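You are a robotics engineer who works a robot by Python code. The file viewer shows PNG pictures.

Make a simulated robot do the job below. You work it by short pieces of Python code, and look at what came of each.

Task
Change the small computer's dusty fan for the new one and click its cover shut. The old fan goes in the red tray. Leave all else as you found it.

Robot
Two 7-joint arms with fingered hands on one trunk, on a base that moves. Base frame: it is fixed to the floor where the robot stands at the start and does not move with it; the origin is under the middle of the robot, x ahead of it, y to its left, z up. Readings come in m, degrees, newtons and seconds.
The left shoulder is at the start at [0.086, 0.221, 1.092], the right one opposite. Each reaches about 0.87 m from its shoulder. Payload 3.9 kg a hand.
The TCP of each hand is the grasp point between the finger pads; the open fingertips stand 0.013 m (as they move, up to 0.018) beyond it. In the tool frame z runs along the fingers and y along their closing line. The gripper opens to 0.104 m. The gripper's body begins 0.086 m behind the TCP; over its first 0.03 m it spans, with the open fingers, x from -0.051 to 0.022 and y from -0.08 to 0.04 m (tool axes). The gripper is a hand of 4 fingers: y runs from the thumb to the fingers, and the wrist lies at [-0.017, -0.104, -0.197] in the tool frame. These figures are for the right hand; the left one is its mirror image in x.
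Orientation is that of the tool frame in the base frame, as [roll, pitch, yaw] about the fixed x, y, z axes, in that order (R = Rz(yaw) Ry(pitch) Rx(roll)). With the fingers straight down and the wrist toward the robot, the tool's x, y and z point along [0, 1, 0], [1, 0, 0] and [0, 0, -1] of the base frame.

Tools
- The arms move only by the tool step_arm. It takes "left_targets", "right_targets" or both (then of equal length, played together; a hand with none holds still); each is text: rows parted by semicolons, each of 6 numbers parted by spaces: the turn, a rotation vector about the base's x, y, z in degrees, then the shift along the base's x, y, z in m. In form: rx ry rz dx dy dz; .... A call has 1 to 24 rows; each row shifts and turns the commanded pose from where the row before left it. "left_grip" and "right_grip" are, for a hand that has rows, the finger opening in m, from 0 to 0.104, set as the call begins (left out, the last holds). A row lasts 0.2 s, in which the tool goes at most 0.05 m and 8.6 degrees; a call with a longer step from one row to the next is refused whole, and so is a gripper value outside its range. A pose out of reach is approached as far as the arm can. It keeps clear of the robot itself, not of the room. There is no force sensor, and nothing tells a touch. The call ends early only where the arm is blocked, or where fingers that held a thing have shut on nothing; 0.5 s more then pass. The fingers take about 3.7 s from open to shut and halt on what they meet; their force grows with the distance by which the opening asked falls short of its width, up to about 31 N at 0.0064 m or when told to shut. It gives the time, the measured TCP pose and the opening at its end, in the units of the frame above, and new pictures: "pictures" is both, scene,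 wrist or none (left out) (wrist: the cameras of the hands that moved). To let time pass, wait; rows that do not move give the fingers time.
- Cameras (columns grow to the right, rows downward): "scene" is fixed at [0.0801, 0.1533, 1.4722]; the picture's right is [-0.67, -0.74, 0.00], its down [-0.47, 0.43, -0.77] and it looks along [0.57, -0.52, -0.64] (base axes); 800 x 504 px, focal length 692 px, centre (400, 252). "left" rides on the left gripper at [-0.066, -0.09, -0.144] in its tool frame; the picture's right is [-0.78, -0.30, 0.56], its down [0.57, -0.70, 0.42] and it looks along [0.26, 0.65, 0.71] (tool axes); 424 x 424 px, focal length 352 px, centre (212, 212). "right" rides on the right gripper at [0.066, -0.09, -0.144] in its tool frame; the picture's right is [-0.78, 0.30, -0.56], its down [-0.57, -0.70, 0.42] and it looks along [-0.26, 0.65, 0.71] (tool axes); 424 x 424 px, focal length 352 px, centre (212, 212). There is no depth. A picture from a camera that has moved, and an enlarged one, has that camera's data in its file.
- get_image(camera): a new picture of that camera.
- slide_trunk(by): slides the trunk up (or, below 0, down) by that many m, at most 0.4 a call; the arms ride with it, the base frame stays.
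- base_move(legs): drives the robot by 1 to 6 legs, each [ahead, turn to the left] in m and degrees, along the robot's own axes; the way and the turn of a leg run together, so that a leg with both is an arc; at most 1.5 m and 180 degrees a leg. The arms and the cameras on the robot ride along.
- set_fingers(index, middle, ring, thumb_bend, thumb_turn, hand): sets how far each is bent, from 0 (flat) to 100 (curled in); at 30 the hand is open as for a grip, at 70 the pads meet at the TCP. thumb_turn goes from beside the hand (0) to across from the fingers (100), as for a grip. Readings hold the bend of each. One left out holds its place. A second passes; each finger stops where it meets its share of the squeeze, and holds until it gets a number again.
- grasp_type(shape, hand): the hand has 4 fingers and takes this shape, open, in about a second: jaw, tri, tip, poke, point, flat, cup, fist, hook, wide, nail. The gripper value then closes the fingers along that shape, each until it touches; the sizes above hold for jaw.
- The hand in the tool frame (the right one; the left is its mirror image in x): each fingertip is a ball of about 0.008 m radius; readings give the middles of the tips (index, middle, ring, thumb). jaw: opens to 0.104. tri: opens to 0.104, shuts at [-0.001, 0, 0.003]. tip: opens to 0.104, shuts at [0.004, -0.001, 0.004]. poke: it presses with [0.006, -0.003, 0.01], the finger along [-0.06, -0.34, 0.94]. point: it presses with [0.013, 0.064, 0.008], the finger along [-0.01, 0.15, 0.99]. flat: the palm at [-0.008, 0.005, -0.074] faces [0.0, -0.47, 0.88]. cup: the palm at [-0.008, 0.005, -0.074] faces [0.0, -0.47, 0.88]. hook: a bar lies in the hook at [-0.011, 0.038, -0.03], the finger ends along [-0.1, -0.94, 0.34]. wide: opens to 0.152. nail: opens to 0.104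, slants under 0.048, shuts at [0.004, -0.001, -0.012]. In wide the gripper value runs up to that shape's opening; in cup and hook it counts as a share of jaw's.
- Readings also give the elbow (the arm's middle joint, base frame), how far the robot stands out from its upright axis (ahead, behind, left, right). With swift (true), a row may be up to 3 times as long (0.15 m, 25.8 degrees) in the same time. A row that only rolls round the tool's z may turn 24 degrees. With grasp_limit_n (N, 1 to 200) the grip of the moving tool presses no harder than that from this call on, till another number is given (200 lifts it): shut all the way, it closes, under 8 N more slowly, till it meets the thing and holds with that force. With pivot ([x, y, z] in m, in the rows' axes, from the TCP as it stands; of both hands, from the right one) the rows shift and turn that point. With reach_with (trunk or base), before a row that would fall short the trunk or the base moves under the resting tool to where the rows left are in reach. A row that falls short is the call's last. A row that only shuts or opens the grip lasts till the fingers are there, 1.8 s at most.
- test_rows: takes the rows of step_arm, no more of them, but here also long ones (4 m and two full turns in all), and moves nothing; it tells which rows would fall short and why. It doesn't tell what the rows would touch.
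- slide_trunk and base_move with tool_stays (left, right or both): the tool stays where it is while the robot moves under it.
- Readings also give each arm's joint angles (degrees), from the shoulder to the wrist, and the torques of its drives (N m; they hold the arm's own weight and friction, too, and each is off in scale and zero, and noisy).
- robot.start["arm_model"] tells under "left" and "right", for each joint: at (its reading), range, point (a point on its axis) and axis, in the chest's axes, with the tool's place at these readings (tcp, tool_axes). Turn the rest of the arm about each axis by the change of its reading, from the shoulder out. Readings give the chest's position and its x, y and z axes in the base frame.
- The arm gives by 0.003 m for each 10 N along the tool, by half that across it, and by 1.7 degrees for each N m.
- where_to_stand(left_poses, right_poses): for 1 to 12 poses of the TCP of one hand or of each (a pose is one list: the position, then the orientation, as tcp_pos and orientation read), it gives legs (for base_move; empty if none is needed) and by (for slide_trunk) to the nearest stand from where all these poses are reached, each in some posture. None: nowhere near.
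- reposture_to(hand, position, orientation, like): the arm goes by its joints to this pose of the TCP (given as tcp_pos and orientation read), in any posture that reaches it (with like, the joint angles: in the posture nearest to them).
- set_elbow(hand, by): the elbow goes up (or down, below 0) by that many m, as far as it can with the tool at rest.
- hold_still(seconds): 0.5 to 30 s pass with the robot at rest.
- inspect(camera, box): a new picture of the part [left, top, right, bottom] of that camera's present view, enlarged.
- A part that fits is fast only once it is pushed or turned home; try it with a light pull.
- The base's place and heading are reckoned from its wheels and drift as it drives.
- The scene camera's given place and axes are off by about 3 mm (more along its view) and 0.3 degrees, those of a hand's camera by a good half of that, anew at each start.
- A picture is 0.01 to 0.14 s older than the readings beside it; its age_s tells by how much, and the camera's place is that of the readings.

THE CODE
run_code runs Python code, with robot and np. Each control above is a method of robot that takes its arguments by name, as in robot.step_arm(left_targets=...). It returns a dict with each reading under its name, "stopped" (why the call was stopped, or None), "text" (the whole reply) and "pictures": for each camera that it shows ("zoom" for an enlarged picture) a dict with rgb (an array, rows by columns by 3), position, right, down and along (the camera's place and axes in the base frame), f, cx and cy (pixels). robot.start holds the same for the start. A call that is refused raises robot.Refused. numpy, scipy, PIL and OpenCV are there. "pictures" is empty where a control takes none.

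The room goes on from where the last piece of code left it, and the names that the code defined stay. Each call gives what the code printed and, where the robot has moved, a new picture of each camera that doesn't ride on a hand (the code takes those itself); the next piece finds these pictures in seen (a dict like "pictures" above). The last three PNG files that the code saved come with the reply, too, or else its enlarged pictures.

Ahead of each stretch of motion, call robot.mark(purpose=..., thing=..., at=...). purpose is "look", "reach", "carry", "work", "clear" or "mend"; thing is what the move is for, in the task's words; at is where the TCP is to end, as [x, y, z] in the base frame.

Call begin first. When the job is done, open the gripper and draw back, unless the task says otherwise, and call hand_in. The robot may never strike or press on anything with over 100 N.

Request:
begin()

```text
The code runs in /workdir/runs/start0.
time_s: 0.0
left_tcp_pos: [0.5657, 0.0851, 1.0017]
left_orientation: [179.8, 0.0, 89.9]
left_gripper_width: 0.1037
left_shape: jaw
left_bend: [30.0, 30.0, 30.0, 30.0, 98.0]
left_fingertips: [[-0.0119, 0.0585, 0.0028], [0.0112, 0.0599, 0.0042], [0.0347, 0.0603, 0.0004], [0.0001, -0.0599, 0.0008]]
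left_joint angles: [53.4, 35.2, -31.2, 118.9, 37.6, -110.7, 57.5]
left_joint torques: [15.51, 3.12, 7.61, 1.95, -0.98, 0.38, -0.18]
left_elbow: [0.3274, 0.3341, 0.9745]
right_tcp_pos: [0.4692, -0.4075, 1.0135]
right_orientation: [-180.0, 0.0, 90.1]
right_gripper_width: 0.1036
right_shape: jaw
right_bend: [30.0, 30.0, 30.0, 30.0, 98.0]
right_fingertips: [[0.0118, 0.0593, 0.0023], [-0.011, 0.0603, 0.0036], [-0.0345, 0.0595, 0.0002], [0.0005, -0.0599, 0.0011]]
right_joint angles: [41.3, 136.7, -40.0, 131.6, 111.1, -39.3, 25.4]
right_joint torques: [6.58, 8.0, 7.08, -5.03, -0.89, 0.71, 0.21]
right_elbow: [0.0164, -0.4382, 1.2715]
trunk travel left (down, up): [-0.537, 0.403]
robot x, y, heading: [-0.0018, 0.0021, 0.0]
stands out: [0.643, 0.235, 0.41, 0.514]
chest position: [0.0004, 0.0009, 1.0843]
chest axes: [[1.0, 0.0, -0.0001], [0.0, 1.0, 0.0001], [0.0001, -0.0001, 1.0]]
at 0 s; pictures: scene
```

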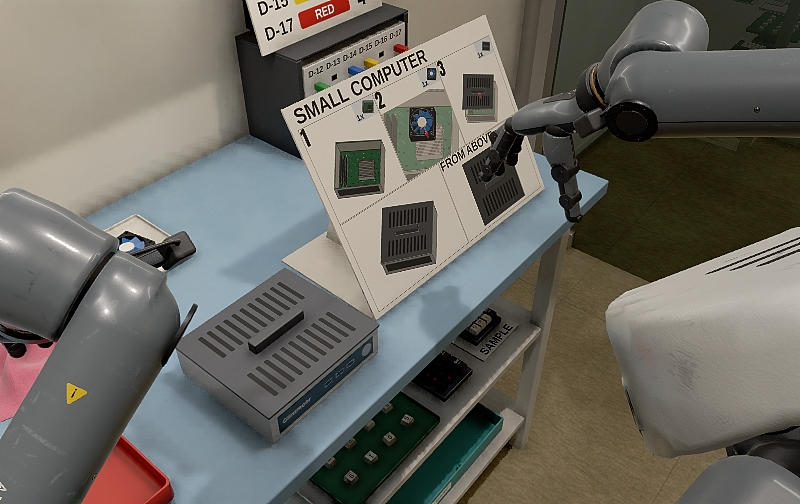

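```python
from PIL import Image
import json
print(robot.start.keys())
print(robot.start['arm_model'])
def save(p,name,scale=1):
    im=Image.fromarray(p['rgb'])
    if scale!=1: im=im.resize((int(im.width*scale),int(im.height*scale)),Image.LANCZOS)
    im.save(name)
r=robot.inspect(camera='scene',box=[270,10,560,320]); save(r['pictures']['zoom'],'sheet.png')
print(r['pictures']['zoom']['rgb'].shape)
L0=robot.get_image(camera='left')['pictures']['left']; save(L0,'l.png',2)
R0=robot.get_image(camera='right')['pictures']['right']; save(R0,'r.png',2)
print({k:v for k,v in L0.items() if k!='rgb'})
```

```text
dict_keys(['stopped', 'text', 'time_s', 'left_tcp_pos', 'left_orientation', 'left_gripper_width', 'left_shape', 'left_bend', 'left_fingertips', 'left_joint angles', 'left_joint torques', 'left_elbow', 'right_tcp_pos', 'right_orientation', 'right_gripper_width', 'right_shape', 'right_bend', 'right_fingertips', 'right_joint angles', 'right_joint torques', 'right_elbow', 'trunk travel left (down, up)', 'robot x, y, heading', 'stands out', 'chest position', 'chest axes', 'pictures', 'arm_model'])
{'left': {'at': [53.44, 35.17, -31.21, 118.92, 37.65, -110.69, 57.48], 'range': [[-66.0, 170.0], [-23.0, 147.0], [-147.0, 147.0], [2.0, 144.0], [-164.0, 164.0], [-115.0, 115.0], [-172.0, 172.0]], 'point': [[0.0698, 0.1536, 0.0001], [0.0863, 0.2207, 0.008], [0.1526, 0.2608, -0.031], [0.3263, 0.3351, -0.1096], [0.376, 0.2519, -0.0515], [0.4612, 0.1021, 0.1153], [0.4943, 0.1021, 0.0714]], 'axis': [[0.0, -0.9554, -0.2954], [0.5955, -0.2373, 0.7675], [-0.7641, -0.4623, 0.45], [-0.0965, -0.6077, -0.7883], [-0.1889, 0.7888, -0.585], [-0.6734, -0.5376, -0.5075], [-0.6019, 0.0001, 0.7985]], 'slides': [False, False, False, False, False, False, False], 'tcp': [0.5657, 0.0853, -0.0812], 'tool_axes':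 [[0.0, 1.0, -0.0001], [1.0, 0.0, 0.0002], [0.0002, -0.0001, -1.0]]}, 'right': {'at': [41.34, 136.73, -40.05, 131.56, 111.06, -39.27, 25.36], 'range': [[-66.0, 170.0], [-23.0, 147.0], [-147.0, 147.0], [2.0, 144.0], [-164.0, 164.0], [-115.0, 115.0], [-172.0, 172.0]], 'point': [[0.0698, -0.1534, 0.0001], [0.0834, -0.2214, 0.005], [0.0551, -0.284, 0.058], [0.0173, -0.4384, 0.1868], [0.1294, -0.4304, 0.1741], [0.3643, -0.4233, 0.1265], [0.3974, -0.4233, 0.0825]], 'axis': [[0.0, -0.9553, 0.2956], [-0.7507, -0.1953, -0.6311], [-0.3258, -0.7217, 0.6108], [0.043, 0.634, 0.7721], [0.9228, 0.2709, -0.2739], [0.3418, -0.9037, 0.2578], [0.602, -0.0001, -0.7985]], 'slides': [False, False, False, False, False, False, False], 'tcp': [0.4688, -0.4065, -0.0701], 'tool_axes': [[0.0002, 1.0, 0.0], [1.0, -0.0002, 0.0003], [0.0003, 0.0, -1.0]]}}
(504, 800, 3)
{'position': array([0.4768, 0.0189, 1.1456]), 'right': array([-0.2948, -0.7763, -0.5572]), 'down': array([-0.7015,  0.5718, -0.4254]), 'along': array([ 0.6487,  0.2655, -0.7132]), 'f': 352.5, 'cx': 212.0, 'cy': 212.0, 'age_s': 0.039}
at 0 s; pictures: sheet.png, l.png, r.png
```

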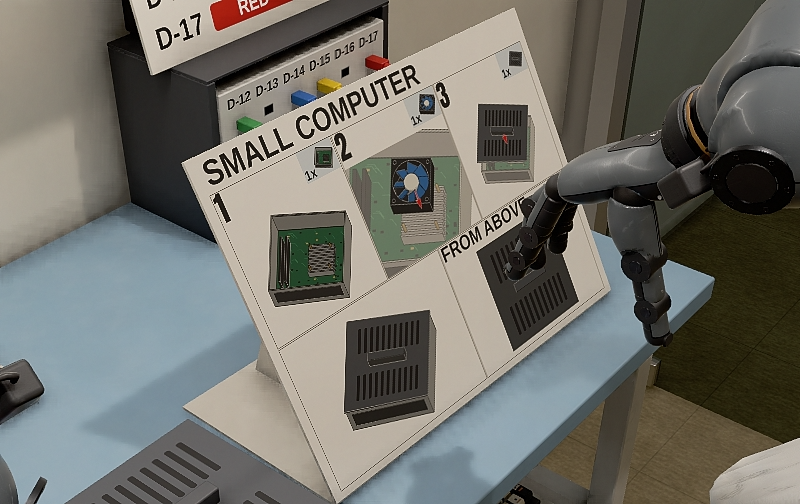

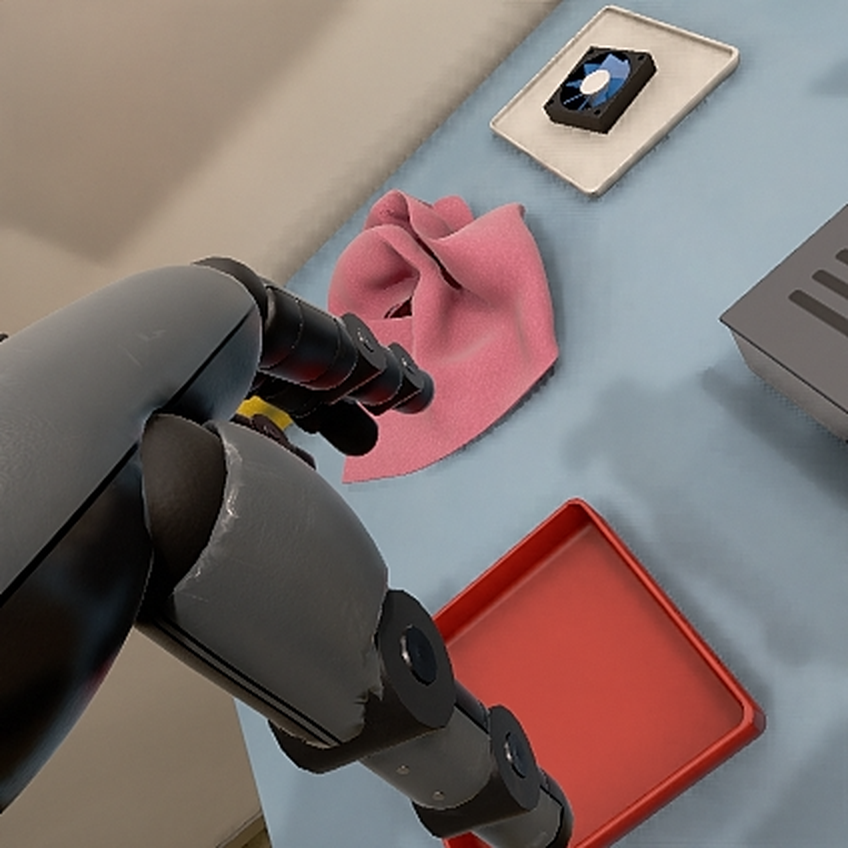

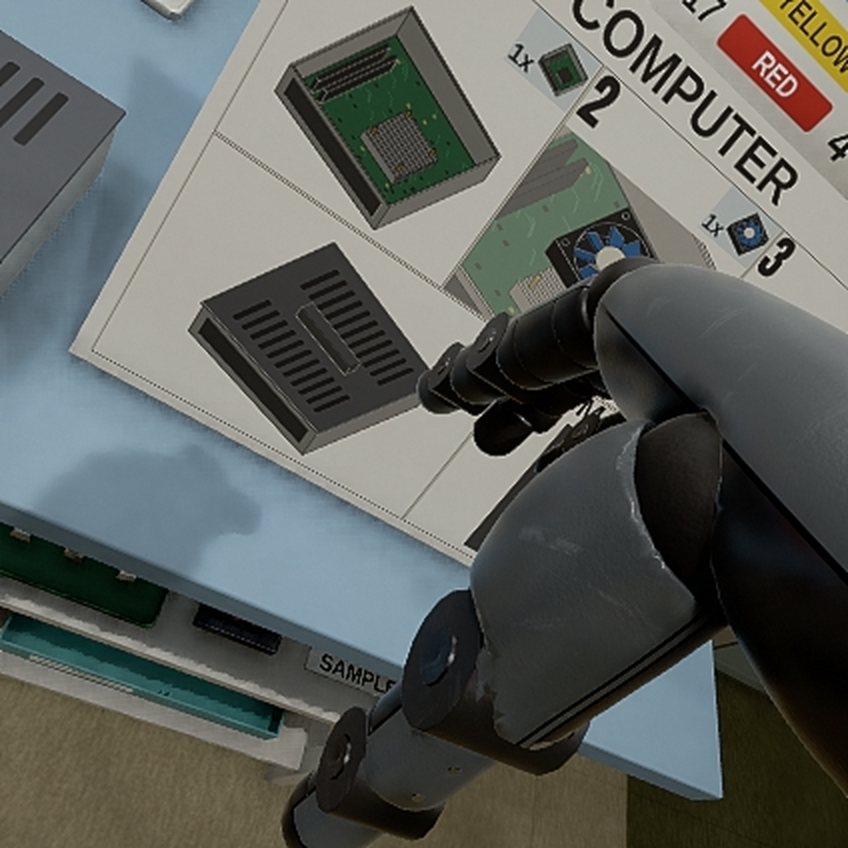

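```python
def zoom(cam,box,name):
    r=robot.inspect(camera=cam,box=box); p=r['pictures']['zoom']; save(p,name); return p
z1=zoom('scene',[360,80,490,190],'a.png')
z2=zoom('scene',[160,255,400,455],'b.png')
z3=zoom('right',[120,0,340,170],'c.png')
print({k:v for k,v in z2.items() if k!='rgb'})
S0=robot.get_image(camera='scene')['pictures']['scene']
print({k:v for k,v in S0.items() if k!='rgb'})
```

```text
{'position': array([0.0801, 0.1533, 1.4722]), 'right': array([-0.6732, -0.7395,  0.    ]), 'down': array([-0.4696,  0.4275, -0.7725]), 'along': array([ 0.5713, -0.52  , -0.635 ]), 'f': 1744.8, 'cx': 702.4, 'cy': -7.6, 'age_s': 0.06}
{'position': array([0.0801, 0.1533, 1.4722]), 'right': array([-0.6732, -0.7395,  0.    ]), 'down': array([-0.4696,  0.4275, -0.7725]), 'along': array([ 0.5713, -0.52  , -0.635 ]), 'f': 692.4, 'cx': 400.0, 'cy': 252.0, 'age_s': 0.06}
at 0 s; pictures: a.png, b.png, c.png
```

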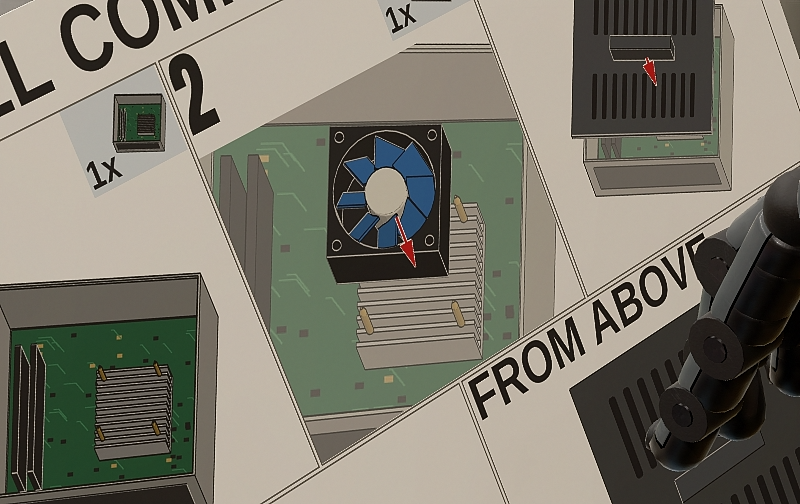

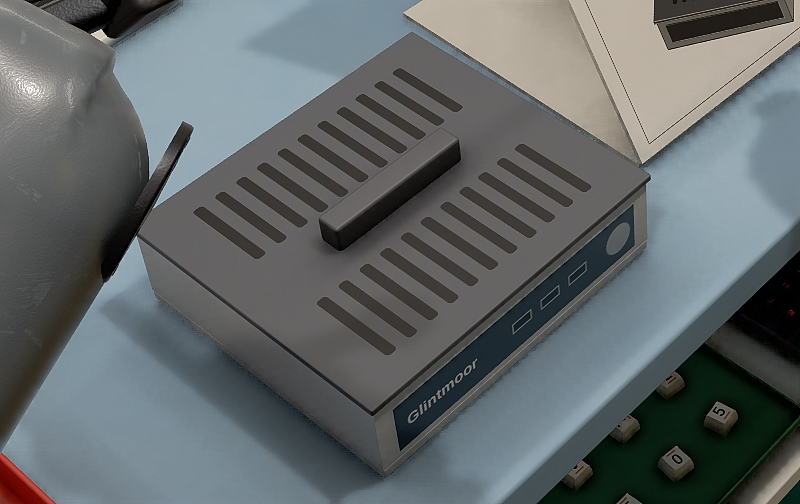

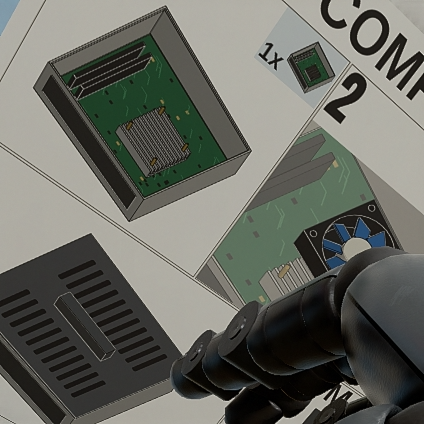

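```python
def ray(p,u,v):
    d=np.array(p['along'])+np.array(p['right'])*(u-p['cx'])/p['f']+np.array(p['down'])*(v-p['cy'])/p['f']
    return np.array(p['position']),d/np.linalg.norm(d)
def onz(p,u,v,z):
    o,d=ray(p,u,v); return o+d*(z-o[2])/d[2]
def tri(*obs):
    A=np.zeros((3,3));b=np.zeros(3);rs=[ray(*o) for o in obs]
    for o,d in rs:
        M=np.eye(3)-np.outer(d,d);A+=M;b+=M@o
    X=np.linalg.solve(A,b)
    return X,[round(float(np.linalg.norm(np.cross(X-o,d))),4) for o,d in rs]
def proj(p,X):
    q=np.array(X)-p['position'];z=q@p['along']
    return np.array([p['cx']+p['f']*(q@p['right'])/z,p['cy']+p['f']*(q@p['down'])/z])
np.set_printoptions(precision=4,suppress=True)
print(tri((z2,138,237),(L0,360,159.5)))
print(tri((z2,412,33),(R0,62.5,56.5)))
print(tri((z2,651,177),(R0,62.5,56.5)))
print('sheet corner',tri((z2,642,165),(R0,34.5,176)))
zl=zoom('left',[230,0,390,110],'a.png')
zs=zoom('scene',[70,190,210,290],'b.png')
zl2=zoom('left',[320,80,424,240],'c.png')
```

```text
(array([ 0.6878, -0.0311,  0.8484]), [0.0012, 0.0012])
(array([ 0.7178, -0.2144,  0.8502]), [0.002, 0.002])
(array([ 0.575 , -0.2408,  0.9056]), [0.0551, 0.0551])
sheet corner (array([ 0.5953, -0.2728,  0.8014]), [0.0014, 0.0014])
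at 0 s; pictures: a.png, b.png, c.png
```

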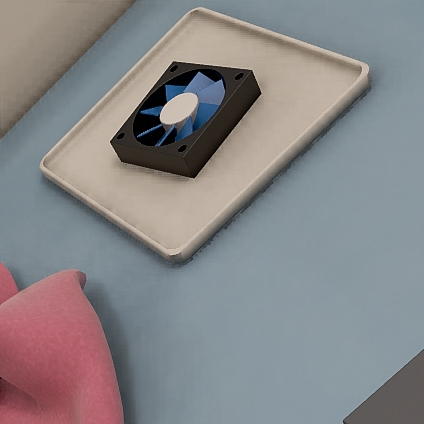

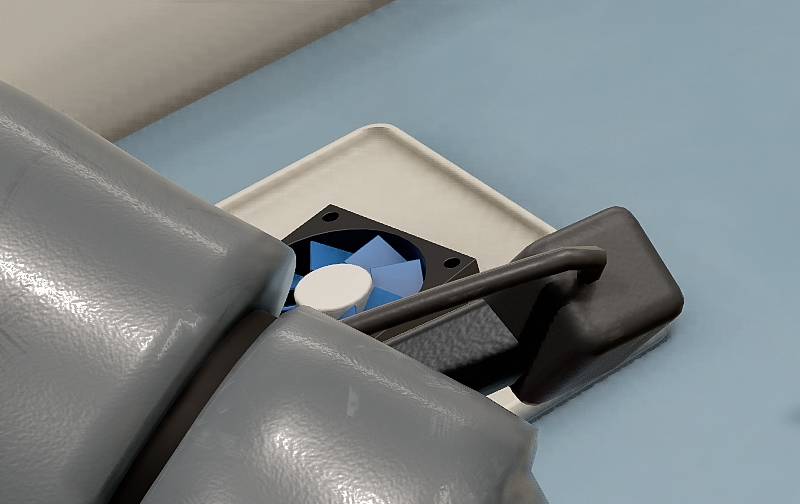

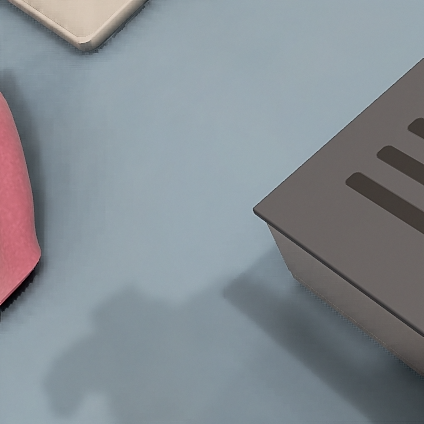

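```python
print('fan holes',tri((zs,330,216),(zl,174,68)),tri((zs,452,263),(zl,240,76)),'hub',tri((zs,333,287),(zl,179,108)))
print('tray corner',tri((zs,378,125),(zl,198,8)))
for n,uv in dict(a=(138,237),b=(412,33),c=(651,177),d=(373,411)).items(): print('cover',n,onz(z2,*uv,0.849))
for zt in (0.79,0.795,0.80):
  print('bottom',zt,onz(z2,385,476,zt),onz(z2,648,243,zt),onz(z2,158,300,zt))
for zh in (0.862,0.866):
  print('handle',[onz(z2,*uv,zh) for uv in [(319,219),(441,127),(461,139),(337,233)]])
print('handle base',[onz(z2,*uv,0.849) for uv in [(323,239),(341,252),(461,160)]])
print('fan',[onz(zl,*uv,0.815) for uv in [(173,61),(252,70),(184,157),(109,142)]])
print('fanholes',[onz(zl,*uv,0.815) for uv in [(174,68),(240,76),(182,148),(121,136)]])
print('white tray',[onz(zl,*uv,0.805) for uv in [(198,8),(368,67),(176,257),(40,167)]])
print('red tray',[onz(L0,u/2,v/2,0.82) for u,v in [(577,498),(765,718),(440,620),(580,845)]])
print('red tray scene',[onz(S0,u,v,0.82) for u,v in [(122,436),(170,482)]])
print('red tri',tri((S0,170,483),(L0,765/2,718/2)))
print('cloth',[onz(L0,u/2,v/2,0.80) for u,v in [(522,207),(557,360),(343,483),(450,455)]])
print('table front',[onz(S0,u,v,0.797) for u,v in [(270,497),(400,377),(607,181)]])
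print('table back',[onz(S0,u,v,0.797) for u,v in [(90,216),(249,136)]])
print('sheet',[onz(S0,u,v,0.80) for u,v in [(282,260),(327,233),(376,319),(543,189)]])
print('box',[onz(S0,u,v,0.80) for u,v in [(250,135),(298,160)]])
```

```text
fan holes (array([ 1.0219, -0.1098,  0.7911]), [0.0024, 0.0024]) (array([ 1.0313, -0.1456,  0.7479]), [0.002, 0.002]) hub (array([ 0.9724, -0.0909,  0.8015]), [0.0026, 0.0026])
tray corner (array([ 1.1078, -0.1596,  0.7574]), [0.0009, 0.0009])
cover a [ 0.6865 -0.0319  0.849 ]
cover b [ 0.7219 -0.216   0.849 ]
cover c [ 0.5509 -0.2406  0.849 ]
cover d [ 0.5251 -0.0578  0.849 ]
bottom 0.79 [ 0.5329 -0.0612  0.79  ] [ 0.5601 -0.245   0.79  ] [ 0.6981 -0.0359  0.79  ]
bottom 0.795 [ 0.5296 -0.0596  0.795 ] [ 0.5566 -0.2421  0.795 ] [ 0.6935 -0.0345  0.795 ]
bottom 0.8 [ 0.5263 -0.0581  0.8   ] [ 0.5531 -0.2392  0.8   ] [ 0.689  -0.0331  0.8   ]
handle [array([ 0.6263, -0.0973,  0.862 ]), array([ 0.6388, -0.1772,  0.862 ]), array([ 0.625 , -0.1795,  0.862 ]), array([ 0.613 , -0.0987,  0.862 ])]
handle [array([ 0.6228, -0.0957,  0.866 ]), array([ 0.6351, -0.1751,  0.866 ]), array([ 0.6214, -0.1774,  0.866 ]), array([ 0.6095, -0.097 ,  0.866 ])]
handle base [array([ 0.6255, -0.0969,  0.849 ]), array([ 0.6127, -0.0987,  0.849 ]), array([ 0.6243, -0.1777,  0.849 ])]
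fan [array([ 0.9888, -0.1015,  0.815 ]), array([ 0.9338, -0.122 ,  0.815 ]), array([ 0.9127, -0.0678,  0.815 ]), array([ 0.968 , -0.0465,  0.815 ])]
fanholes [array([ 0.9827, -0.0989,  0.815 ]), array([ 0.9365, -0.1161,  0.815 ]), array([ 0.9199, -0.0704,  0.815 ]), array([ 0.9649, -0.0533,  0.815 ])]
white tray [array([ 1.0302, -0.1368,  0.805 ]), array([ 0.8884, -0.1583,  0.805 ]), array([ 0.8651, -0.0326,  0.805 ]), array([ 1.0104, -0.0096,  0.805 ])]
red tray [array([0.6662, 0.0771, 0.82  ]), array([0.5367, 0.055 , 0.82  ]), array([0.6492, 0.1758, 0.82  ]), array([0.5259, 0.1488, 0.82  ])]
red tray scene [array([0.6365, 0.0683, 0.82  ]), array([0.5475, 0.0565, 0.82  ])]
red tri (array([0.5359, 0.0563, 0.8324]), [0.003, 0.003])
cloth [array([0.9083, 0.0093, 0.8   ]), array([0.7679, 0.0487, 0.8   ]), array([0.7917, 0.2221, 0.8   ]), array([0.7556, 0.1392, 0.8   ])]
table front [array([ 0.4752, -0.0176,  0.797 ]), array([ 0.5043, -0.2328,  0.797 ]), array([ 0.5881, -0.8003,  0.797 ])]
table back [array([ 1.0984, -0.0864,  0.797 ]), array([ 1.1442, -0.4214,  0.797 ])]
sheet [array([ 0.7906, -0.2528,  0.8   ]), array([ 0.7976, -0.3436,  0.8   ]), array([ 0.6002, -0.2757,  0.8   ]), array([ 0.6455, -0.6938,  0.8   ])]
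box [array([ 1.1414, -0.4224,  0.8   ]), array([ 1.0055, -0.4375,  0.8   ])]
at 0 s; pictures: none, as the robot has not moved
```

```python
def P(x,y,z,yaw): return [x,y,z,180,0,90+yaw]
fanposes=[P(0.95,-0.085,0.82,20),P(0.95,-0.085,0.90,20),P(0.62,-0.16,0.84,8.2),P(0.62,-0.16,0.92,8.2),P(0.59,0.15,0.83,8.2)]
cover=[P(0.624,-0.137,0.864,8.2),P(0.624,-0.137,0.95,8.2)]
for kw in (dict(left_poses=fanposes,right_poses=cover),dict(right_poses=fanposes,left_poses=cover),dict(right_poses=fanposes),dict(left_poses=[P(0.95,-0.085,0.82,-70)])):
    try: print(robot.where_to_stand(**kw)['text'])
    except Exception as e: print(e)
# sheet's top left corner
n=np.array([-np.sin(np.radians(8.2)),np.cos(np.radians(8.2)),0]);p0=np.array([0.598,-0.274,0.8])
o,d=ray(S0,281,109); print('sheet top left',o+d*((p0-o)@n)/(d@n))
p1=np.array([0.6455,-0.6938,0.8]);o,d=ray(S0,486,15); print('sheet top right',o+d*((p1-o)@n)/(d@n))
print(robot.start['text'][:200])
```

```text
legs: [[0.0, -45.0], [0.3182, 0.0], [0.0, 45.0]]
by: 0.0
legs: [[0.225, 0.0]]
by: 0.0
legs: [[0.0, 26.6], [0.1677, 0.0], [0.0, 3.4]]
by: 0.0
legs: [[0.0, -33.7], [0.2704, 0.0], [0.0, -26.3]]
by: 0.0
sheet top left [ 0.7424 -0.2532  1.0706]
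sheet top right [ 0.7871 -0.6734  1.0681]
time_s: 0.0
left_tcp_pos: [0.5657, 0.0851, 1.0017]
left_orientation: [179.8, 0.0, 89.9]
left_gripper_width: 0.1037
left_shape: jaw
left_bend: [30.0, 30.0, 30.0, 30.0, 98.0]
left_fingertips: [[-0.0119,
at 0 s; pictures: scene
```

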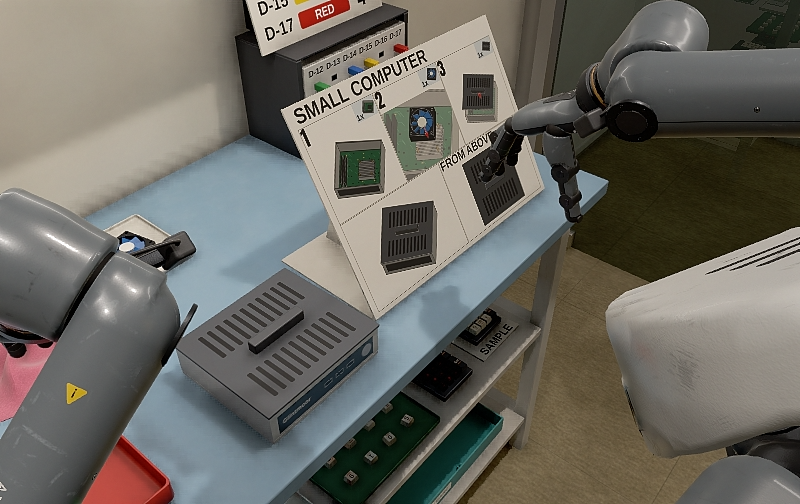

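```python
from scipy.spatial.transform import Rotation as Rot
from scipy.optimize import least_squares
AM=robot.start['arm_model']
def fk(h,q):
    m=AM[h];R=np.eye(3);t=np.zeros(3);pts=[]
    for i in range(7):
        p=np.array(m['point'][i]);a=np.array(m['axis'][i]);a=a/np.linalg.norm(a)
        pts.append(R@p+t)
        Ri=Rot.from_rotvec(a*np.radians(q[i]-m['at'][i])).as_matrix()
        t=R@(p-Ri@p)+t;R=R@Ri
    return R@np.array(m['tcp'])+t,R@np.array(m['tool_axes']).T,np.array(pts)
def Rrpy(o): return Rot.from_euler('xyz',o,degrees=True).as_matrix()
def Rz(a): return Rot.from_euler('z',a,degrees=True).as_matrix()
def Rd(yaw): return Rrpy([180,0,90+yaw])
def ik(h,pos,R,base,q0=None,n=12):
    # base = x,y,heading,chest z
    Rb=Rz(base[2]);pc=Rb.T@(np.array(pos)-[base[0],base[1],base[3]]);Rc=Rb.T@R
    rg=np.array(AM[h]['range']);out=[];rs=np.random.RandomState(0)
    for k in range(n):
        q=np.array(q0,float) if (q0 is not None and k==0) else rs.uniform(rg[:,0],rg[:,1])
        def f(q):
            p,Rr,_=fk(h,q);return np.r_[(p-pc)*100,Rot.from_matrix(Rr@Rc.T).as_rotvec()*30,0.05*((q-rg.mean(1))/(rg[:,1]-rg[:,0])*2)**4]
        s=least_squares(f,np.clip(q,rg[:,0]+.1,rg[:,1]-.1),bounds=(rg[:,0],rg[:,1]),max_nfev=60)
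        out.append((np.linalg.norm(s.fun[:6]),s.cost,s.x))
    out.sort(key=lambda a:a[1]);e,c,q=out[0]
    pts=fk(h,q)[2]@Rb.T+[base[0],base[1],base[3]]
    return round(e,2),np.round(q),pts[3].round(2),pts[5].round(2)
for h in ('left','right'):
    pts=np.array(AM[h]['point']);print(h,np.linalg.norm(np.diff(pts,axis=0),axis=1))
import time;t=time.time()
for base in ([0.15,0,0,1.084],[0.2,0,0,1.084],[0.15,-0.03,-20,1.084],[0.15,0,15,1.084]):
    print(base)
    for h in ('left','right'):
        for nm,pos,yaw in (('new',[.95,-.085,.825],20),('new2',[.95,-.085,.825],-70)):
            if h=='right' and nm=='new2': continue
            print(' ',h,nm,ik(h,pos,Rd(yaw),base,AM[h]['at'],n=3))
print(time.time()-t)
```

```text
left [0.0695 0.0867 0.2046 0.113  0.2398 0.055 ]
right [0.0695 0.0868 0.2046 0.1131 0.2398 0.0551]
[0.15, 0, 0, 1.084]
  left new (np.float64(3.99), array([  93.,   -6., -115.,   21.,   89.,  -54.,   77.]), array([0.5 , 0.08, 1.07]), array([ 0.8 , -0.08,  1.02]))
  left new2 (np.float64(6.49), array([ 84.,   4., -53.,  21.,  91., -55., -46.]), array([0.52, 0.14, 1.07]), array([0.85, 0.04, 1.02]))
  right new (np.float64(0.0), array([ 74.,  24., -62.,  45.,  65., -51.,  16.]), array([ 0.52, -0.25,  1.04]), array([ 0.86, -0.14,  1.02]))
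[0.2, 0, 0, 1.084]
  left new (np.float64(0.33), array([  94.,   -8., -113.,   21.,   89.,  -60.,   78.]), array([0.54, 0.07, 1.07]), array([ 0.84, -0.1 ,  1.02]))
  left new2 (np.float64(2.56), array([ 84.,   3., -52.,  21.,  91., -58., -46.]), array([0.57, 0.13, 1.07]), array([0.9 , 0.03, 1.02]))
  right new (np.float64(0.0), array([ 57.,  24., -38.,  67.,  40., -66.,  19.]), array([ 0.54, -0.28,  0.96]), array([ 0.86, -0.14,  1.02]))
[0.15, -0.03, -20, 1.084]
  left new (np.float64(0.0), array([ 76.,  39., -81.,  62.,  52., -72.,  88.]), array([0.6 , 0.14, 1.06]), array([ 0.85, -0.1 ,  1.02]))
  left new2 (np.float64(0.0), array([ 71.,  33., -45.,  35.,  89., -64., -44.]), array([0.59, 0.12, 1.05]), array([0.93, 0.02, 1.02]))
  right new (np.float64(5.98), array([ 91.,  -8., -86.,  21.,  90., -38.,  11.]), array([ 0.44, -0.21,  1.07]), array([ 0.79, -0.15,  1.02]))
[0.15, 0, 15, 1.084]
  left new (np.float64(9.08), array([  98.,  -19., -116.,   21.,   89.,  -49.,   79.]), array([0.44, 0.1 , 1.07]), array([ 0.75, -0.05,  1.02]))
  left new2 (np.float64(11.58), array([ 88., -10., -56.,  21.,  91., -49., -46.]), array([0.46, 0.15, 1.07]), array([0.79, 0.05, 1.02]))
  right new (np.float64(0.0), array([ 63.,  57., -65.,  74.,  64., -50.,  32.]), array([ 0.55, -0.31,  1.05]), array([ 0.86, -0.14,  1.02]))
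2.0894505977630615
at 0 s; pictures: none, as the robot has not moved
```

```python
print('leg foot',onz(S0,520,450,0),'table left',onz(L0,117,350,.8),onz(L0,135,422,.8),'yellow',onz(L0,130,206,.81))
Tb=Rz(8.2)
print('in table frame: foot',Tb.T@onz(S0,520,450,0),'edge',Tb.T@np.array([0.5043,-0.2328,.8]))
for base,hf,hc in (([0.17,0,0,1.084],'right','left'),([0.135,0.01,8,1.084],'right','left'),([0.168,-0.022,-15,1.084],'left','right'),([0.13,-0.025,-22,1.084],'left','right')):
    print(base,hf)
    for h,nm,pos,yaw in ((hf,'new',[.955,-.085,.825],20),(hf,'old',[.62,-.16,.84],8),(hf,'oldup',[.62,-.16,.91],8),(hf,'tray',[.59,.13,.83],8 if hf=='left' else 30),(hc,'cover',[.624,-.137,.864],8),(hc,'coverup',[.624,-.137,.93],8)):
        print(' ',h,nm,ik(h,pos,Rd(yaw),base,AM[h]['at'],n=4))
```

```text
leg foot [ 0.6311 -0.7513  0.    ] table left [0.6916 0.3498 0.8   ] [0.5975 0.3362 0.8   ] yellow [0.9014 0.273  0.81  ]
in table frame: foot [ 0.5175 -0.8336  0.    ] edge [ 0.4659 -0.3023  0.8   ]
[0.17, 0, 0, 1.084] right
  right new (np.float64(0.0), array([ 70.,  27., -57.,  54.,  58., -54.,  20.]), array([ 0.54, -0.27,  1.02]), array([ 0.86, -0.14,  1.02]))
  right old (np.float64(0.0), array([  57.,   87.,  -60.,  133., -122.,   61., -118.]), array([ 0.37, -0.49,  1.12]), array([ 0.52, -0.19,  1.04]))
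  right oldup (np.float64(0.0), array([  59.,   91.,  -50.,  133., -109.,   66., -124.]), array([ 0.35, -0.49,  1.14]), array([ 0.52, -0.19,  1.11]))
  right tray (np.float64(0.0), array([ 104.,   32.,  -95.,  108., -118.,   56.,  -98.]), array([ 0.54, -0.24,  1.19]), array([0.51, 0.06, 1.03]))
  left cover (np.float64(0.0), array([ 104.,   22.,  -87.,   94., -113.,   83.,  -75.]), array([0.54, 0.19, 1.17]), array([ 0.52, -0.13,  1.06]))
  left coverup (np.float64(0.0), array([ 111.,   26.,  -84.,   94., -105.,   85.,  -79.]), array([0.53, 0.2 , 1.21]), array([ 0.52, -0.13,  1.13]))
[0.135, 0.01, 8, 1.084] right
  right new (np.float64(0.0), array([ 69.,  38., -61.,  53.,  66., -51.,  19.]), array([ 0.53, -0.26,  1.04]), array([ 0.86, -0.14,  1.02]))
  right old (np.float64(0.0), array([ -41.,  130.,   31.,  125., -111.,   36., -109.]), array([ 0.35, -0.41,  1.24]), array([ 0.52, -0.19,  1.04]))
  right oldup (np.float64(0.0), array([  25.,  101.,  -19.,  130., -106.,   62., -129.]), array([ 0.33, -0.47,  1.15]), array([ 0.52, -0.19,  1.11]))
  right tray (np.float64(0.0), array([  95.,   45.,  -91.,  112., -121.,   59., -103.]), array([ 0.53, -0.25,  1.16]), array([0.51, 0.06, 1.03]))
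  left cover (np.float64(0.0), array([ 115.,    9.,  -95.,   78., -102.,   70.,  -82.]), array([0.46, 0.17, 1.2 ]), array([ 0.52, -0.13,  1.06]))
  left coverup (np.float64(0.0), array([120.,  14., -93.,  79., -95.,  73., -87.]), array([0.45, 0.18, 1.24]), array([ 0.52, -0.13,  1.13]))
[0.168, -0.022, -15, 1.084] left
  left new (np.float64(0.0), array([ 78.,  29., -80.,  56.,  51., -72.,  87.]), array([0.6 , 0.14, 1.06]), array([ 0.85, -0.1 ,  1.02]))
  left old (np.float64(0.0), array([  99.,   38.,  -91.,  107., -115.,   87.,  -65.]), array([0.59, 0.15, 1.17]), array([ 0.51, -0.16,  1.04]))
  left oldup (np.float64(0.0), array([ 112.,   42.,  -95.,  108., -103.,   84.,  -68.]), array([0.57, 0.15, 1.24]), array([ 0.51, -0.16,  1.11]))
  left tray (np.float64(0.0), array([ -32.,  117.,   25.,  144., -123.,   63.,  -82.]), array([0.4 , 0.41, 1.21]), array([0.48, 0.13, 1.03]))
  right cover (np.float64(0.0), array([  86.,   58.,  -79.,  118., -119.,   63., -115.]), array([ 0.39, -0.47,  1.14]), array([ 0.52, -0.17,  1.06]))
  right coverup (np.float64(0.0), array([  96.,   61.,  -79.,  118., -107.,   63., -119.]), array([ 0.38, -0.47,  1.19]), array([ 0.52, -0.17,  1.13]))
[0.13, -0.025, -22, 1.084] left
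  left new (np.float64(0.0), array([ 67.,  30., -55.,  49.,  33., -75.,  75.]), array([0.57, 0.1 , 1.01]), array([ 0.85, -0.1 ,  1.02]))
  left old (np.float64(0.0), array([  97.,   49.,  -93.,  109., -116.,   85.,  -67.]), array([0.58, 0.15, 1.17]), array([ 0.51, -0.16,  1.04]))
  left oldup (np.float64(0.0), array([  98.,   54.,  -84.,  110., -111.,   91.,  -73.]), array([0.57, 0.17, 1.19]), array([ 0.51, -0.16,  1.11]))
  left tray (np.float64(0.0), array([ -41.,   90.,   33.,  142., -129.,   73., -101.]), array([0.35, 0.44, 1.11]), array([0.48, 0.13, 1.03]))
  right cover (np.float64(0.0), array([ 65.,  38., -69., 120.,  41., -76.,  65.]), array([ 0.33, -0.46,  1.02]), array([ 0.52, -0.17,  1.06]))
  right coverup (np.float64(0.0), array([ 75.,  42., -67., 122.,  52., -78.,  66.]), array([ 0.34, -0.46,  1.07]), array([ 0.52, -0.17,  1.13]))
at 0 s; pictures: none, as the robot has not moved
```

```python
for base in ([0.17,0,0,1.084],[0.145,0.01,8,1.084],[0.12,0.016,15,1.084]):
    print(base)
    q=AM['right']['at']
    for h,nm,pos,yaw in (('right','stay',[0.4692,-0.4075,1.0135],0),('right','old',[.62,-.16,.84],8),('right','tray',[.59,.13,.83],30),('right','new',[.96,-.088,.825],20)):
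        r=ik(h,pos,Rd(yaw),base,q,n=1);q=r[1];print(' ',h,nm,r)
    q=AM['left']['at']
    for h,nm,pos,yaw in (('left','coverup',[.624,-.137,.93],8),('left','cover',[.624,-.137,.864],8),('left','park',[.62,.38,.95],8)):
        r=ik(h,pos,Rd(yaw),base,q,n=1);q=r[1];print(' ',h,nm,r)
    Rb=Rz(base[2]);S=dict(S0);S.update(position=Rb@S0['position']+[base[0],base[1],0],right=Rb@S0['right'],down=Rb@S0['down'],along=Rb@S0['along'])
    print('  view',[proj(S,X).round() for X in ([.69,-.033,.85],[.722,-.216,.85],[.551,-.24,.85],[.525,-.058,.85],[.95,-.085,.81])])
```

```text
[0.17, 0, 0, 1.084]
  right stay (np.float64(6.5), array([107., 147., -86., 144., 105., -76.,  19.]), array([ 0.1 , -0.46,  1.14]), array([ 0.44, -0.43,  1.24]))
  right old (np.float64(1.11), array([ 121.,   81., -147.,  144.,   26.,  -43.,  106.]), array([ 0.39, -0.44,  1.24]), array([ 0.53, -0.19,  1.03]))
  right tray (np.float64(0.0), array([ 102.,   34., -105.,  126.,   43.,  -59.,  103.]), array([ 0.54, -0.25,  1.17]), array([0.51, 0.06, 1.03]))
  right new (np.float64(0.0), array([ 85.,  32., -91.,  54.,  86., -40.,  26.]), array([ 0.55, -0.27,  1.09]), array([ 0.87, -0.14,  1.02]))
  left coverup (np.float64(0.0), array([102.,  26., -84., 115.,  66., -93., 119.]), array([0.54, 0.21, 1.17]), array([ 0.52, -0.13,  1.13]))
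  left cover (np.float64(0.0), array([108.,  23., -98., 115.,  66., -80., 127.]), array([0.54, 0.19, 1.19]), array([ 0.52, -0.13,  1.06]))
  left park (np.float64(0.0), array([ 115.,  131., -119.,  144.,   67.,  -59.,   49.]), array([0.18, 0.49, 1.14]), array([0.51, 0.38, 1.15]))
  view [array([252., 433.]), array([364., 334.]), array([479., 406.]), array([370., 525.]), array([184., 311.])]
[0.145, 0.01, 8, 1.084]
  right stay (np.float64(9.45), array([109., 147., -88., 139., 101., -83.,  22.]), array([ 0.15, -0.46,  1.13]), array([ 0.47, -0.41,  1.25]))
  right old (np.float64(1.78), array([ 117.,   98., -147.,  144.,   28.,  -45.,   94.]), array([ 0.37, -0.45,  1.2 ]), array([ 0.54, -0.19,  1.03]))
  right tray (np.float64(0.0), array([ 102.,   46., -110.,  130.,   41.,  -57.,  105.]), array([ 0.54, -0.25,  1.19]), array([0.51, 0.06, 1.03]))
  right new (np.float64(0.0), array([ 85.,  44., -97.,  58.,  91., -36.,  25.]), array([ 0.55, -0.26,  1.11]), array([ 0.87, -0.14,  1.02]))
  left coverup (np.float64(0.0), array([107.,  15., -85., 102.,  67., -87., 112.]), array([0.49, 0.21, 1.18]), array([ 0.52, -0.13,  1.13]))
  left cover (np.float64(0.0), array([109.,  12., -96., 102.,  66., -77., 119.]), array([0.48, 0.2 , 1.18]), array([ 0.52, -0.13,  1.06]))
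  left park (np.float64(0.0), array([ 45., 107., -43., 135.,  72., -55.,  57.]), array([0.19, 0.52, 1.17]), array([0.51, 0.38, 1.15]))
  view [array([309., 384.]), array([422., 305.]), array([526., 383.]), array([409., 478.]), array([257., 271.])]
[0.12, 0.016, 15, 1.084]
  right stay (np.float64(11.89), array([110., 147., -88., 131., 100., -89.,  20.]), array([ 0.18, -0.45,  1.13]), array([ 0.5 , -0.41,  1.27]))
  right old (np.float64(1.76), array([ 115.,  112., -147.,  144.,   31.,  -46.,   83.]), array([ 0.34, -0.44,  1.17]), array([ 0.54, -0.19,  1.03]))
  right tray (np.float64(0.0), array([ 104.,   56., -117.,  133.,   39.,  -54.,  107.]), array([ 0.53, -0.24,  1.2 ]), array([0.51, 0.06, 1.03]))
  right new (np.float64(0.0), array([  84.,   52., -101.,   58.,   96.,  -34.,   22.]), array([ 0.54, -0.25,  1.12]), array([ 0.87, -0.14,  1.02]))
  left coverup (np.float64(0.0), array([110.,   5., -85.,  89.,  68., -81., 105.]), array([0.43, 0.2 , 1.18]), array([ 0.52, -0.13,  1.13]))
  left cover (np.float64(0.0), array([109.,   2., -94.,  89.,  66., -74., 110.]), array([0.43, 0.19, 1.16]), array([ 0.52, -0.13,  1.06]))
  left park (np.float64(0.0), array([ 85.,  90., -83., 126.,  69., -56.,  59.]), array([0.19, 0.53, 1.17]), array([0.51, 0.38, 1.15]))
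  view [array([358., 349.]), array([473., 286.]), array([567., 367.]), array([445., 443.]), array([319., 243.])]
at 0 s; pictures: none, as the robot has not moved
```

```python
def marg(h,q):
    rg=np.array(AM[h]['range']);return float(np.min(np.minimum(q-rg[:,0],rg[:,1]-q)))
def evalstand(base,hf):
    hc='left' if hf=='right' else 'right'
    seed={'right':[80,60,-80,120,50,-65,80],'left':[90,30,-80,110,60,-85,90]}
    out=[]
    for h,nm,pos,yaw in ((hf,'old',[.62,-.16,.84],8),(hf,'oldup',[.62,-.16,.90],8),(hf,'tray',[.60,.13,.83],30 if hf=='right' else -20),(hf,'new',[.96,-.088,.825],20),(hc,'cov',[.624,-.137,.864],8),(hc,'covup',[.624,-.137,.92],8)):
        r=ik(h,pos,Rd(yaw),base,seed[h],n=1);out.append(f"{nm}:e{r[0]:.1f} m{marg(h,r[1]):.0f} j4={r[1][3]:.0f}")
    return ' | '.join(out)
for base in ([0.17,0,0,1.2],[0.19,0,0,1.2],[0.16,0.012,8,1.2],[0.18,0.012,8,1.26],[0.135,0.018,15,1.2],[0.15,0.02,15,1.26],[0.15,0.1,8,1.14],[0.17,0.15,8,1.14]):
    print('R',base,evalstand(base,'right'))
for base in ([0.168,-0.022,-15,1.084],[0.185,-0.024,-15,1.14],[0.19,-0.015,-9,1.084],[0.18,-0.1,-5,1.084]):
    print('L',base,evalstand(base,'left'))
```

```text
R [0.17, 0, 0, 1.2] old:e0.0 m9 j4=135 | oldup:e0.0 m1 j4=143 | tray:e0.0 m33 j4=111 | new:e0.0 m24 j4=26 | cov:e0.0 m29 j4=106 | covup:e0.0 m32 j4=111
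R [0.19, 0, 0, 1.2] old:e0.0 m6 j4=138 | oldup:e0.0 m1 j4=143 | tray:e0.0 m30 j4=114 | new:e0.0 m46 j4=48 | cov:e0.0 m25 j4=108 | covup:e0.0 m30 j4=114
R [0.16, 0.012, 8, 1.2] old:e0.0 m6 j4=138 | oldup:e0.0 m0 j4=144 | tray:e0.0 m26 j4=118 | new:e0.0 m48 j4=50 | cov:e0.0 m28 j4=95 | covup:e0.0 m31 j4=100
R [0.18, 0.012, 8, 1.26] old:e0.0 m13 j4=131 | oldup:e0.0 m3 j4=141 | tray:e0.0 m33 j4=111 | new:e0.0 m45 j4=47 | cov:e0.0 m24 j4=89 | covup:e0.0 m28 j4=98
R [0.135, 0.018, 15, 1.2] old:e0.0 m7 j4=137 | oldup:e0.0 m0 j4=144 | tray:e0.0 m23 j4=121 | new:e0.0 m49 j4=51 | cov:e0.0 m17 j4=82 | covup:e0.0 m21 j4=88
R [0.15, 0.02, 15, 1.26] old:e0.0 m15 j4=129 | oldup:e0.0 m5 j4=139 | tray:e0.0 m30 j4=114 | new:e0.0 m43 j4=45 | cov:e0.0 m14 j4=75 | covup:e0.0 m17 j4=84
R [0.15, 0.1, 8, 1.14] old:e0.0 m5 j4=139 | oldup:e0.0 m2 j4=142 | tray:e0.0 m10 j4=134 | new:e0.0 m53 j4=55 | cov:e0.0 m14 j4=77 | covup:e0.0 m18 j4=81
R [0.17, 0.15, 8, 1.14] old:e0.0 m6 j4=138 | oldup:e0.0 m6 j4=138 | tray:e0.0 m2 j4=142 | new:e0.0 m61 j4=63 | cov:e0.0 m2 j4=64 | covup:e0.0 m7 j4=68
L [0.168, -0.022, -15, 1.084] old:e0.0 m18 j4=126 | oldup:e0.0 m15 j4=129 | tray:e1.5 m0 j4=144 | new:e0.0 m43 j4=52 | cov:e0.0 m10 j4=134 | covup:e0.0 m8 j4=136
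L [0.185, -0.024, -15, 1.14] old:e0.0 m19 j4=125 | oldup:e0.0 m15 j4=129 | tray:e3.0 m0 j4=144 | new:e0.0 m45 j4=54 | cov:e0.0 m10 j4=134 | covup:e0.0 m7 j4=137
L [0.19, -0.015, -9, 1.084] old:e0.0 m21 j4=123 | oldup:e0.0 m19 j4=125 | tray:e2.1 m0 j4=144 | new:e0.0 m40 j4=47 | cov:e0.0 m2 j4=142 | covup:e0.0 m0 j4=144
L [0.18, -0.1, -5, 1.084] old:e0.0 m11 j4=133 | oldup:e0.0 m9 j4=135 | tray:e0.0 m2 j4=142 | new:e0.0 m46 j4=53 | cov:e0.0 m6 j4=138 | covup:e0.0 m4 j4=140
at 0 s; pictures: none, as the robot has not moved
```

```python
for x in (1.0,1.1,1.25):
    print(x,robot.where_to_stand(right_poses=[P(x,-0.085,0.82,20)])['text'].replace('\n',' '))
print(robot.where_to_stand(left_poses=[P(.955,-0.085,0.82,20)])['text'].replace('\n',' '))
print('R cover',robot.test_rows(right_targets='0 0 8.2 0.155 0.27 -0.07; 0 0 0 0 0 -0.08')['text'])
print('L cover',robot.test_rows(left_targets='0 0 8.2 0.058 -0.222 -0.06; 0 0 0 0 0 -0.08; 0 0 0 0 0 0.08; 0 0 0 -0.03 0.52 0')['text'])
print('L fan',robot.test_rows(left_targets='0 0 8.2 0.058 -0.245 -0.07; 0 0 0 0 0 -0.09; 0 0 0 0 0 0.08; 0 0 -20 -0.03 0.29 0; 0 0 0 0 0 -0.09')['text'])
print('R fan',robot.test_rows(right_targets='0 0 8.2 0.155 0.25 -0.07; 0 0 0 0 0 -0.1; 0 0 0 0 0 0.08; 0 0 10 -0.03 0.29 0; 0 0 0 0 0 -0.09')['text'])
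```

```text
1.0 legs: [[0.0, 18.4], [0.2372, 0.0], [0.0, -3.4]] by: 0.0
1.1 legs: [[0.0, -51.3], [0.4802, 0.0], [0.0, 141.3]] by: 0.0
1.25 legs: None by: None
legs: [[0.0, -45.0], [0.3182, 0.0], [0.0, 30.0]] by: 0.0
R cover every row is in reach
right fingertips at the last pose, as now bent (base frame): [[0.681, -0.116, 0.861], [0.685, -0.139, 0.86], [0.687, -0.163, 0.864], [0.565, -0.145, 0.863]]
L cover every row is in reach
left fingertips at the last pose, as now bent (base frame): [[0.654, 0.38, 0.939], [0.652, 0.403, 0.938], [0.648, 0.426, 0.942], [0.534, 0.375, 0.941]]
L fan every row is in reach
left fingertips at the last pose, as now bent (base frame): [[0.649, 0.106, 0.829], [0.655, 0.129, 0.828], [0.66, 0.152, 0.832], [0.535, 0.143, 0.831]]
R fan right hand would fall short: row 4, 5 (row 4: the arm would meet the other arm; short by 0.097 m and 4.0 degrees; the last pose is in reach with the trunk moved by 0.1 m; with reach_with the robot looks for a place from which the rows are in reach)
right fingertips at the last pose, as now bent (base frame): [[0.646, 0.163, 0.831], [0.654, 0.142, 0.83], [0.661, 0.119, 0.834], [0.537, 0.115, 0.833]]
at 0 s; pictures: scene
```

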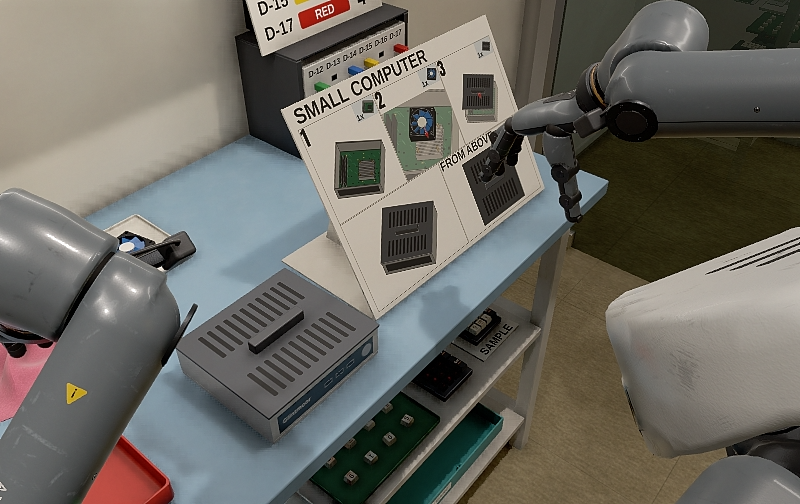

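```python
ref_h=zoom('scene',[210,290,343,374],'a.png')
ref_d=zoom('scene',[205,375,338,459],'b.png')
ref_c=zoom('scene',[290,290,423,374],'c.png')
```

```text
at 0 s; pictures: a.png, b.png, c.png
```

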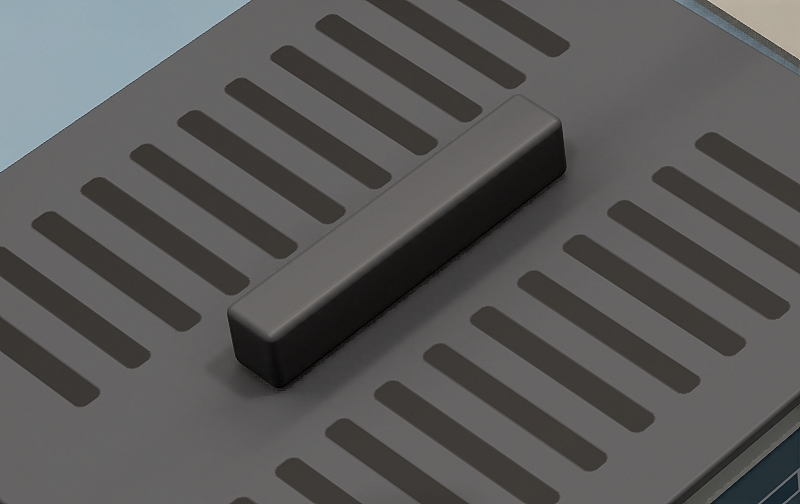

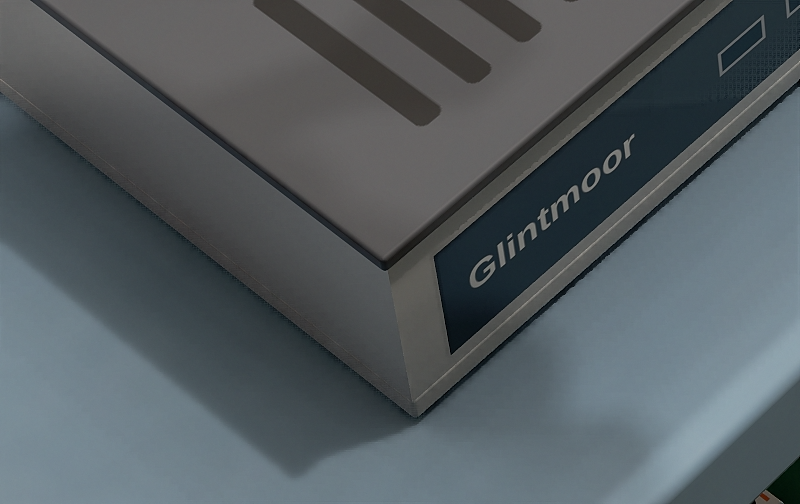

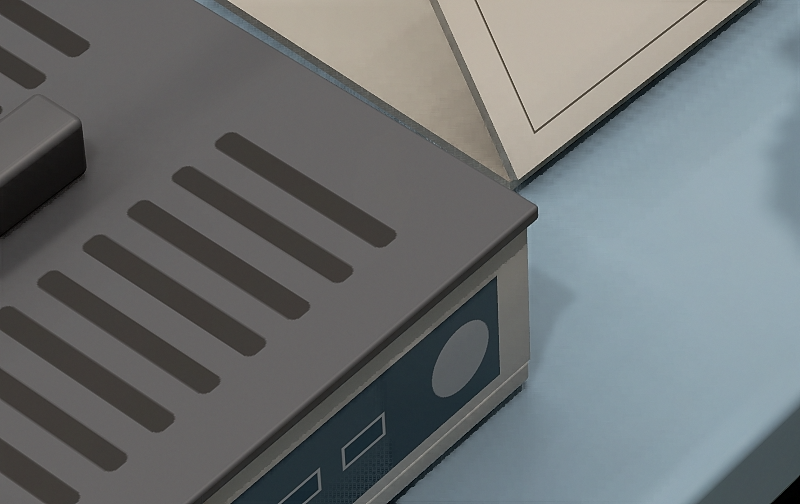

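```python
from scipy.spatial.transform import Slerp
last=dict(robot.start)
def pose(h,r=None):
    r=r or last;return np.array(r[h+'_tcp_pos'],float),Rrpy(r[h+'_orientation'])
cmd={h:pose(h) for h in ('left','right')}
def bez(ps,n=200):
    ps=np.array(ps,float);t=np.linspace(0,1,n)[:,None,None];a=np.repeat(ps[None],n,0)
    while a.shape[1]>1:a=a[:,:-1]*(1-t)+a[:,1:]*t
    return a[:,0]
def mkrows(h,via,R=None,step=0.035,n=None,ease=True):
    p0,R0=cmd[h];R=R0 if R is None else R
    c=bez([p0]+list(via));s=np.r_[0,np.cumsum(np.linalg.norm(np.diff(c,axis=0),axis=1))]
    rv=Rot.from_matrix(R@R0.T).as_rotvec(degrees=True)
    if n is None:n=int(max(2,np.ceil(1.3*s[-1]/step),np.ceil(1.3*np.linalg.norm(rv)/7)))
    t=np.linspace(0,1,n+1);u=0.6*(3*t**2-2*t**3)+0.4*t if ease else t
    pts=np.array([np.interp(u*s[-1],s,c[:,k]) for k in range(3)]).T if s[-1]>1e-9 else np.repeat(p0[None],n+1,0)
    rows=np.c_[np.outer(np.diff(u),rv),np.diff(pts,axis=0)]
    return rows,(c[-1],R)
def txt(rows): return '; '.join(' '.join(f'{v:.6f}' for v in r) for r in rows)
def show(r,hs=('left','right')):
    print('t',r['time_s'],'stopped',r['stopped'],'chest',r['chest position'])
    for h in hs: print(h,r[h+'_tcp_pos'],r[h+'_orientation'],'w',r[h+'_gripper_width'],'\n  q',r[h+'_joint angles'],'tq',r[h+'_joint torques'],'\n  bend',r[h+'_bend'],'tips',r[h+'_fingertips'],'elbow',r[h+'_elbow'])
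def go(h,via,R=None,grip=None,step=0.035,n=None,ease=True,**kw):
    global last
    rows,end=mkrows(h,via,R,step,n,ease)
    a={h+'_targets':txt(rows)}
    if grip is not None:a[h+'_grip']=grip
    last=robot.step_arm(**a,**kw)
    cmd[h]=end if not last['stopped'] else pose(h)
    show(last,(h,));print('  cmd',cmd[h][0]);return last
def test(h,via,R=None,step=0.035):
    rows,end=mkrows(h,via,R,step);print(len(rows),robot.test_rows(**{h+'_targets':txt(rows)})['text'])
print([onz(ref_h,*uv,0.849) for uv in [(235,361),(281,392),(568,175)]])
via=[[0.49,-0.20,1.0],[0.60,-0.137,0.98],[0.6245,-0.137,0.915]]
test('right',via,Rd(8.2))
robot.mark(purpose='reach',thing="the computer's cover",at=[0.6245,-0.137,0.865])
go('right',via,Rd(8.2),grip=0.045)
R1=robot.get_image(camera='right')['pictures']['right']; save(R1,'r.png',2)
```

```text
[array([ 0.6255, -0.0962,  0.849 ]), array([ 0.6122, -0.0985,  0.849 ]), array([ 0.6231, -0.1772,  0.849 ])]
14 every row is in reach
right fingertips at the last pose, as now bent (base frame): [[0.681, -0.116, 0.912], [0.685, -0.139, 0.911], [0.688, -0.163, 0.915], [0.565, -0.145, 0.914]]
t 3.5 stopped None chest [0.0003, 0.001, 1.0846]
right [0.6259, -0.138, 0.915] [180.0, 0.3, 98.0] w 0.0451 
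  q [55.2, 57.7, -48.3, 112.6, 50.3, -77.2, 53.6] tq [16.16, 6.09, 9.96, 2.36, -1.18, 0.56, 0.21] 
  bend [53.0, 53.0, 52.0, 52.0, 100.0] tips [[0.0095, 0.0296, 0.0043], [-0.0113, 0.0304, 0.0042], [-0.032, 0.0303, 0.0013], [-0.0005, -0.0309, 0.003]] elbow [0.2923, -0.4185, 1.0316]
  cmd [ 0.6245 -0.137   0.915 ]
at 4 s; pictures: scene, r.png
```

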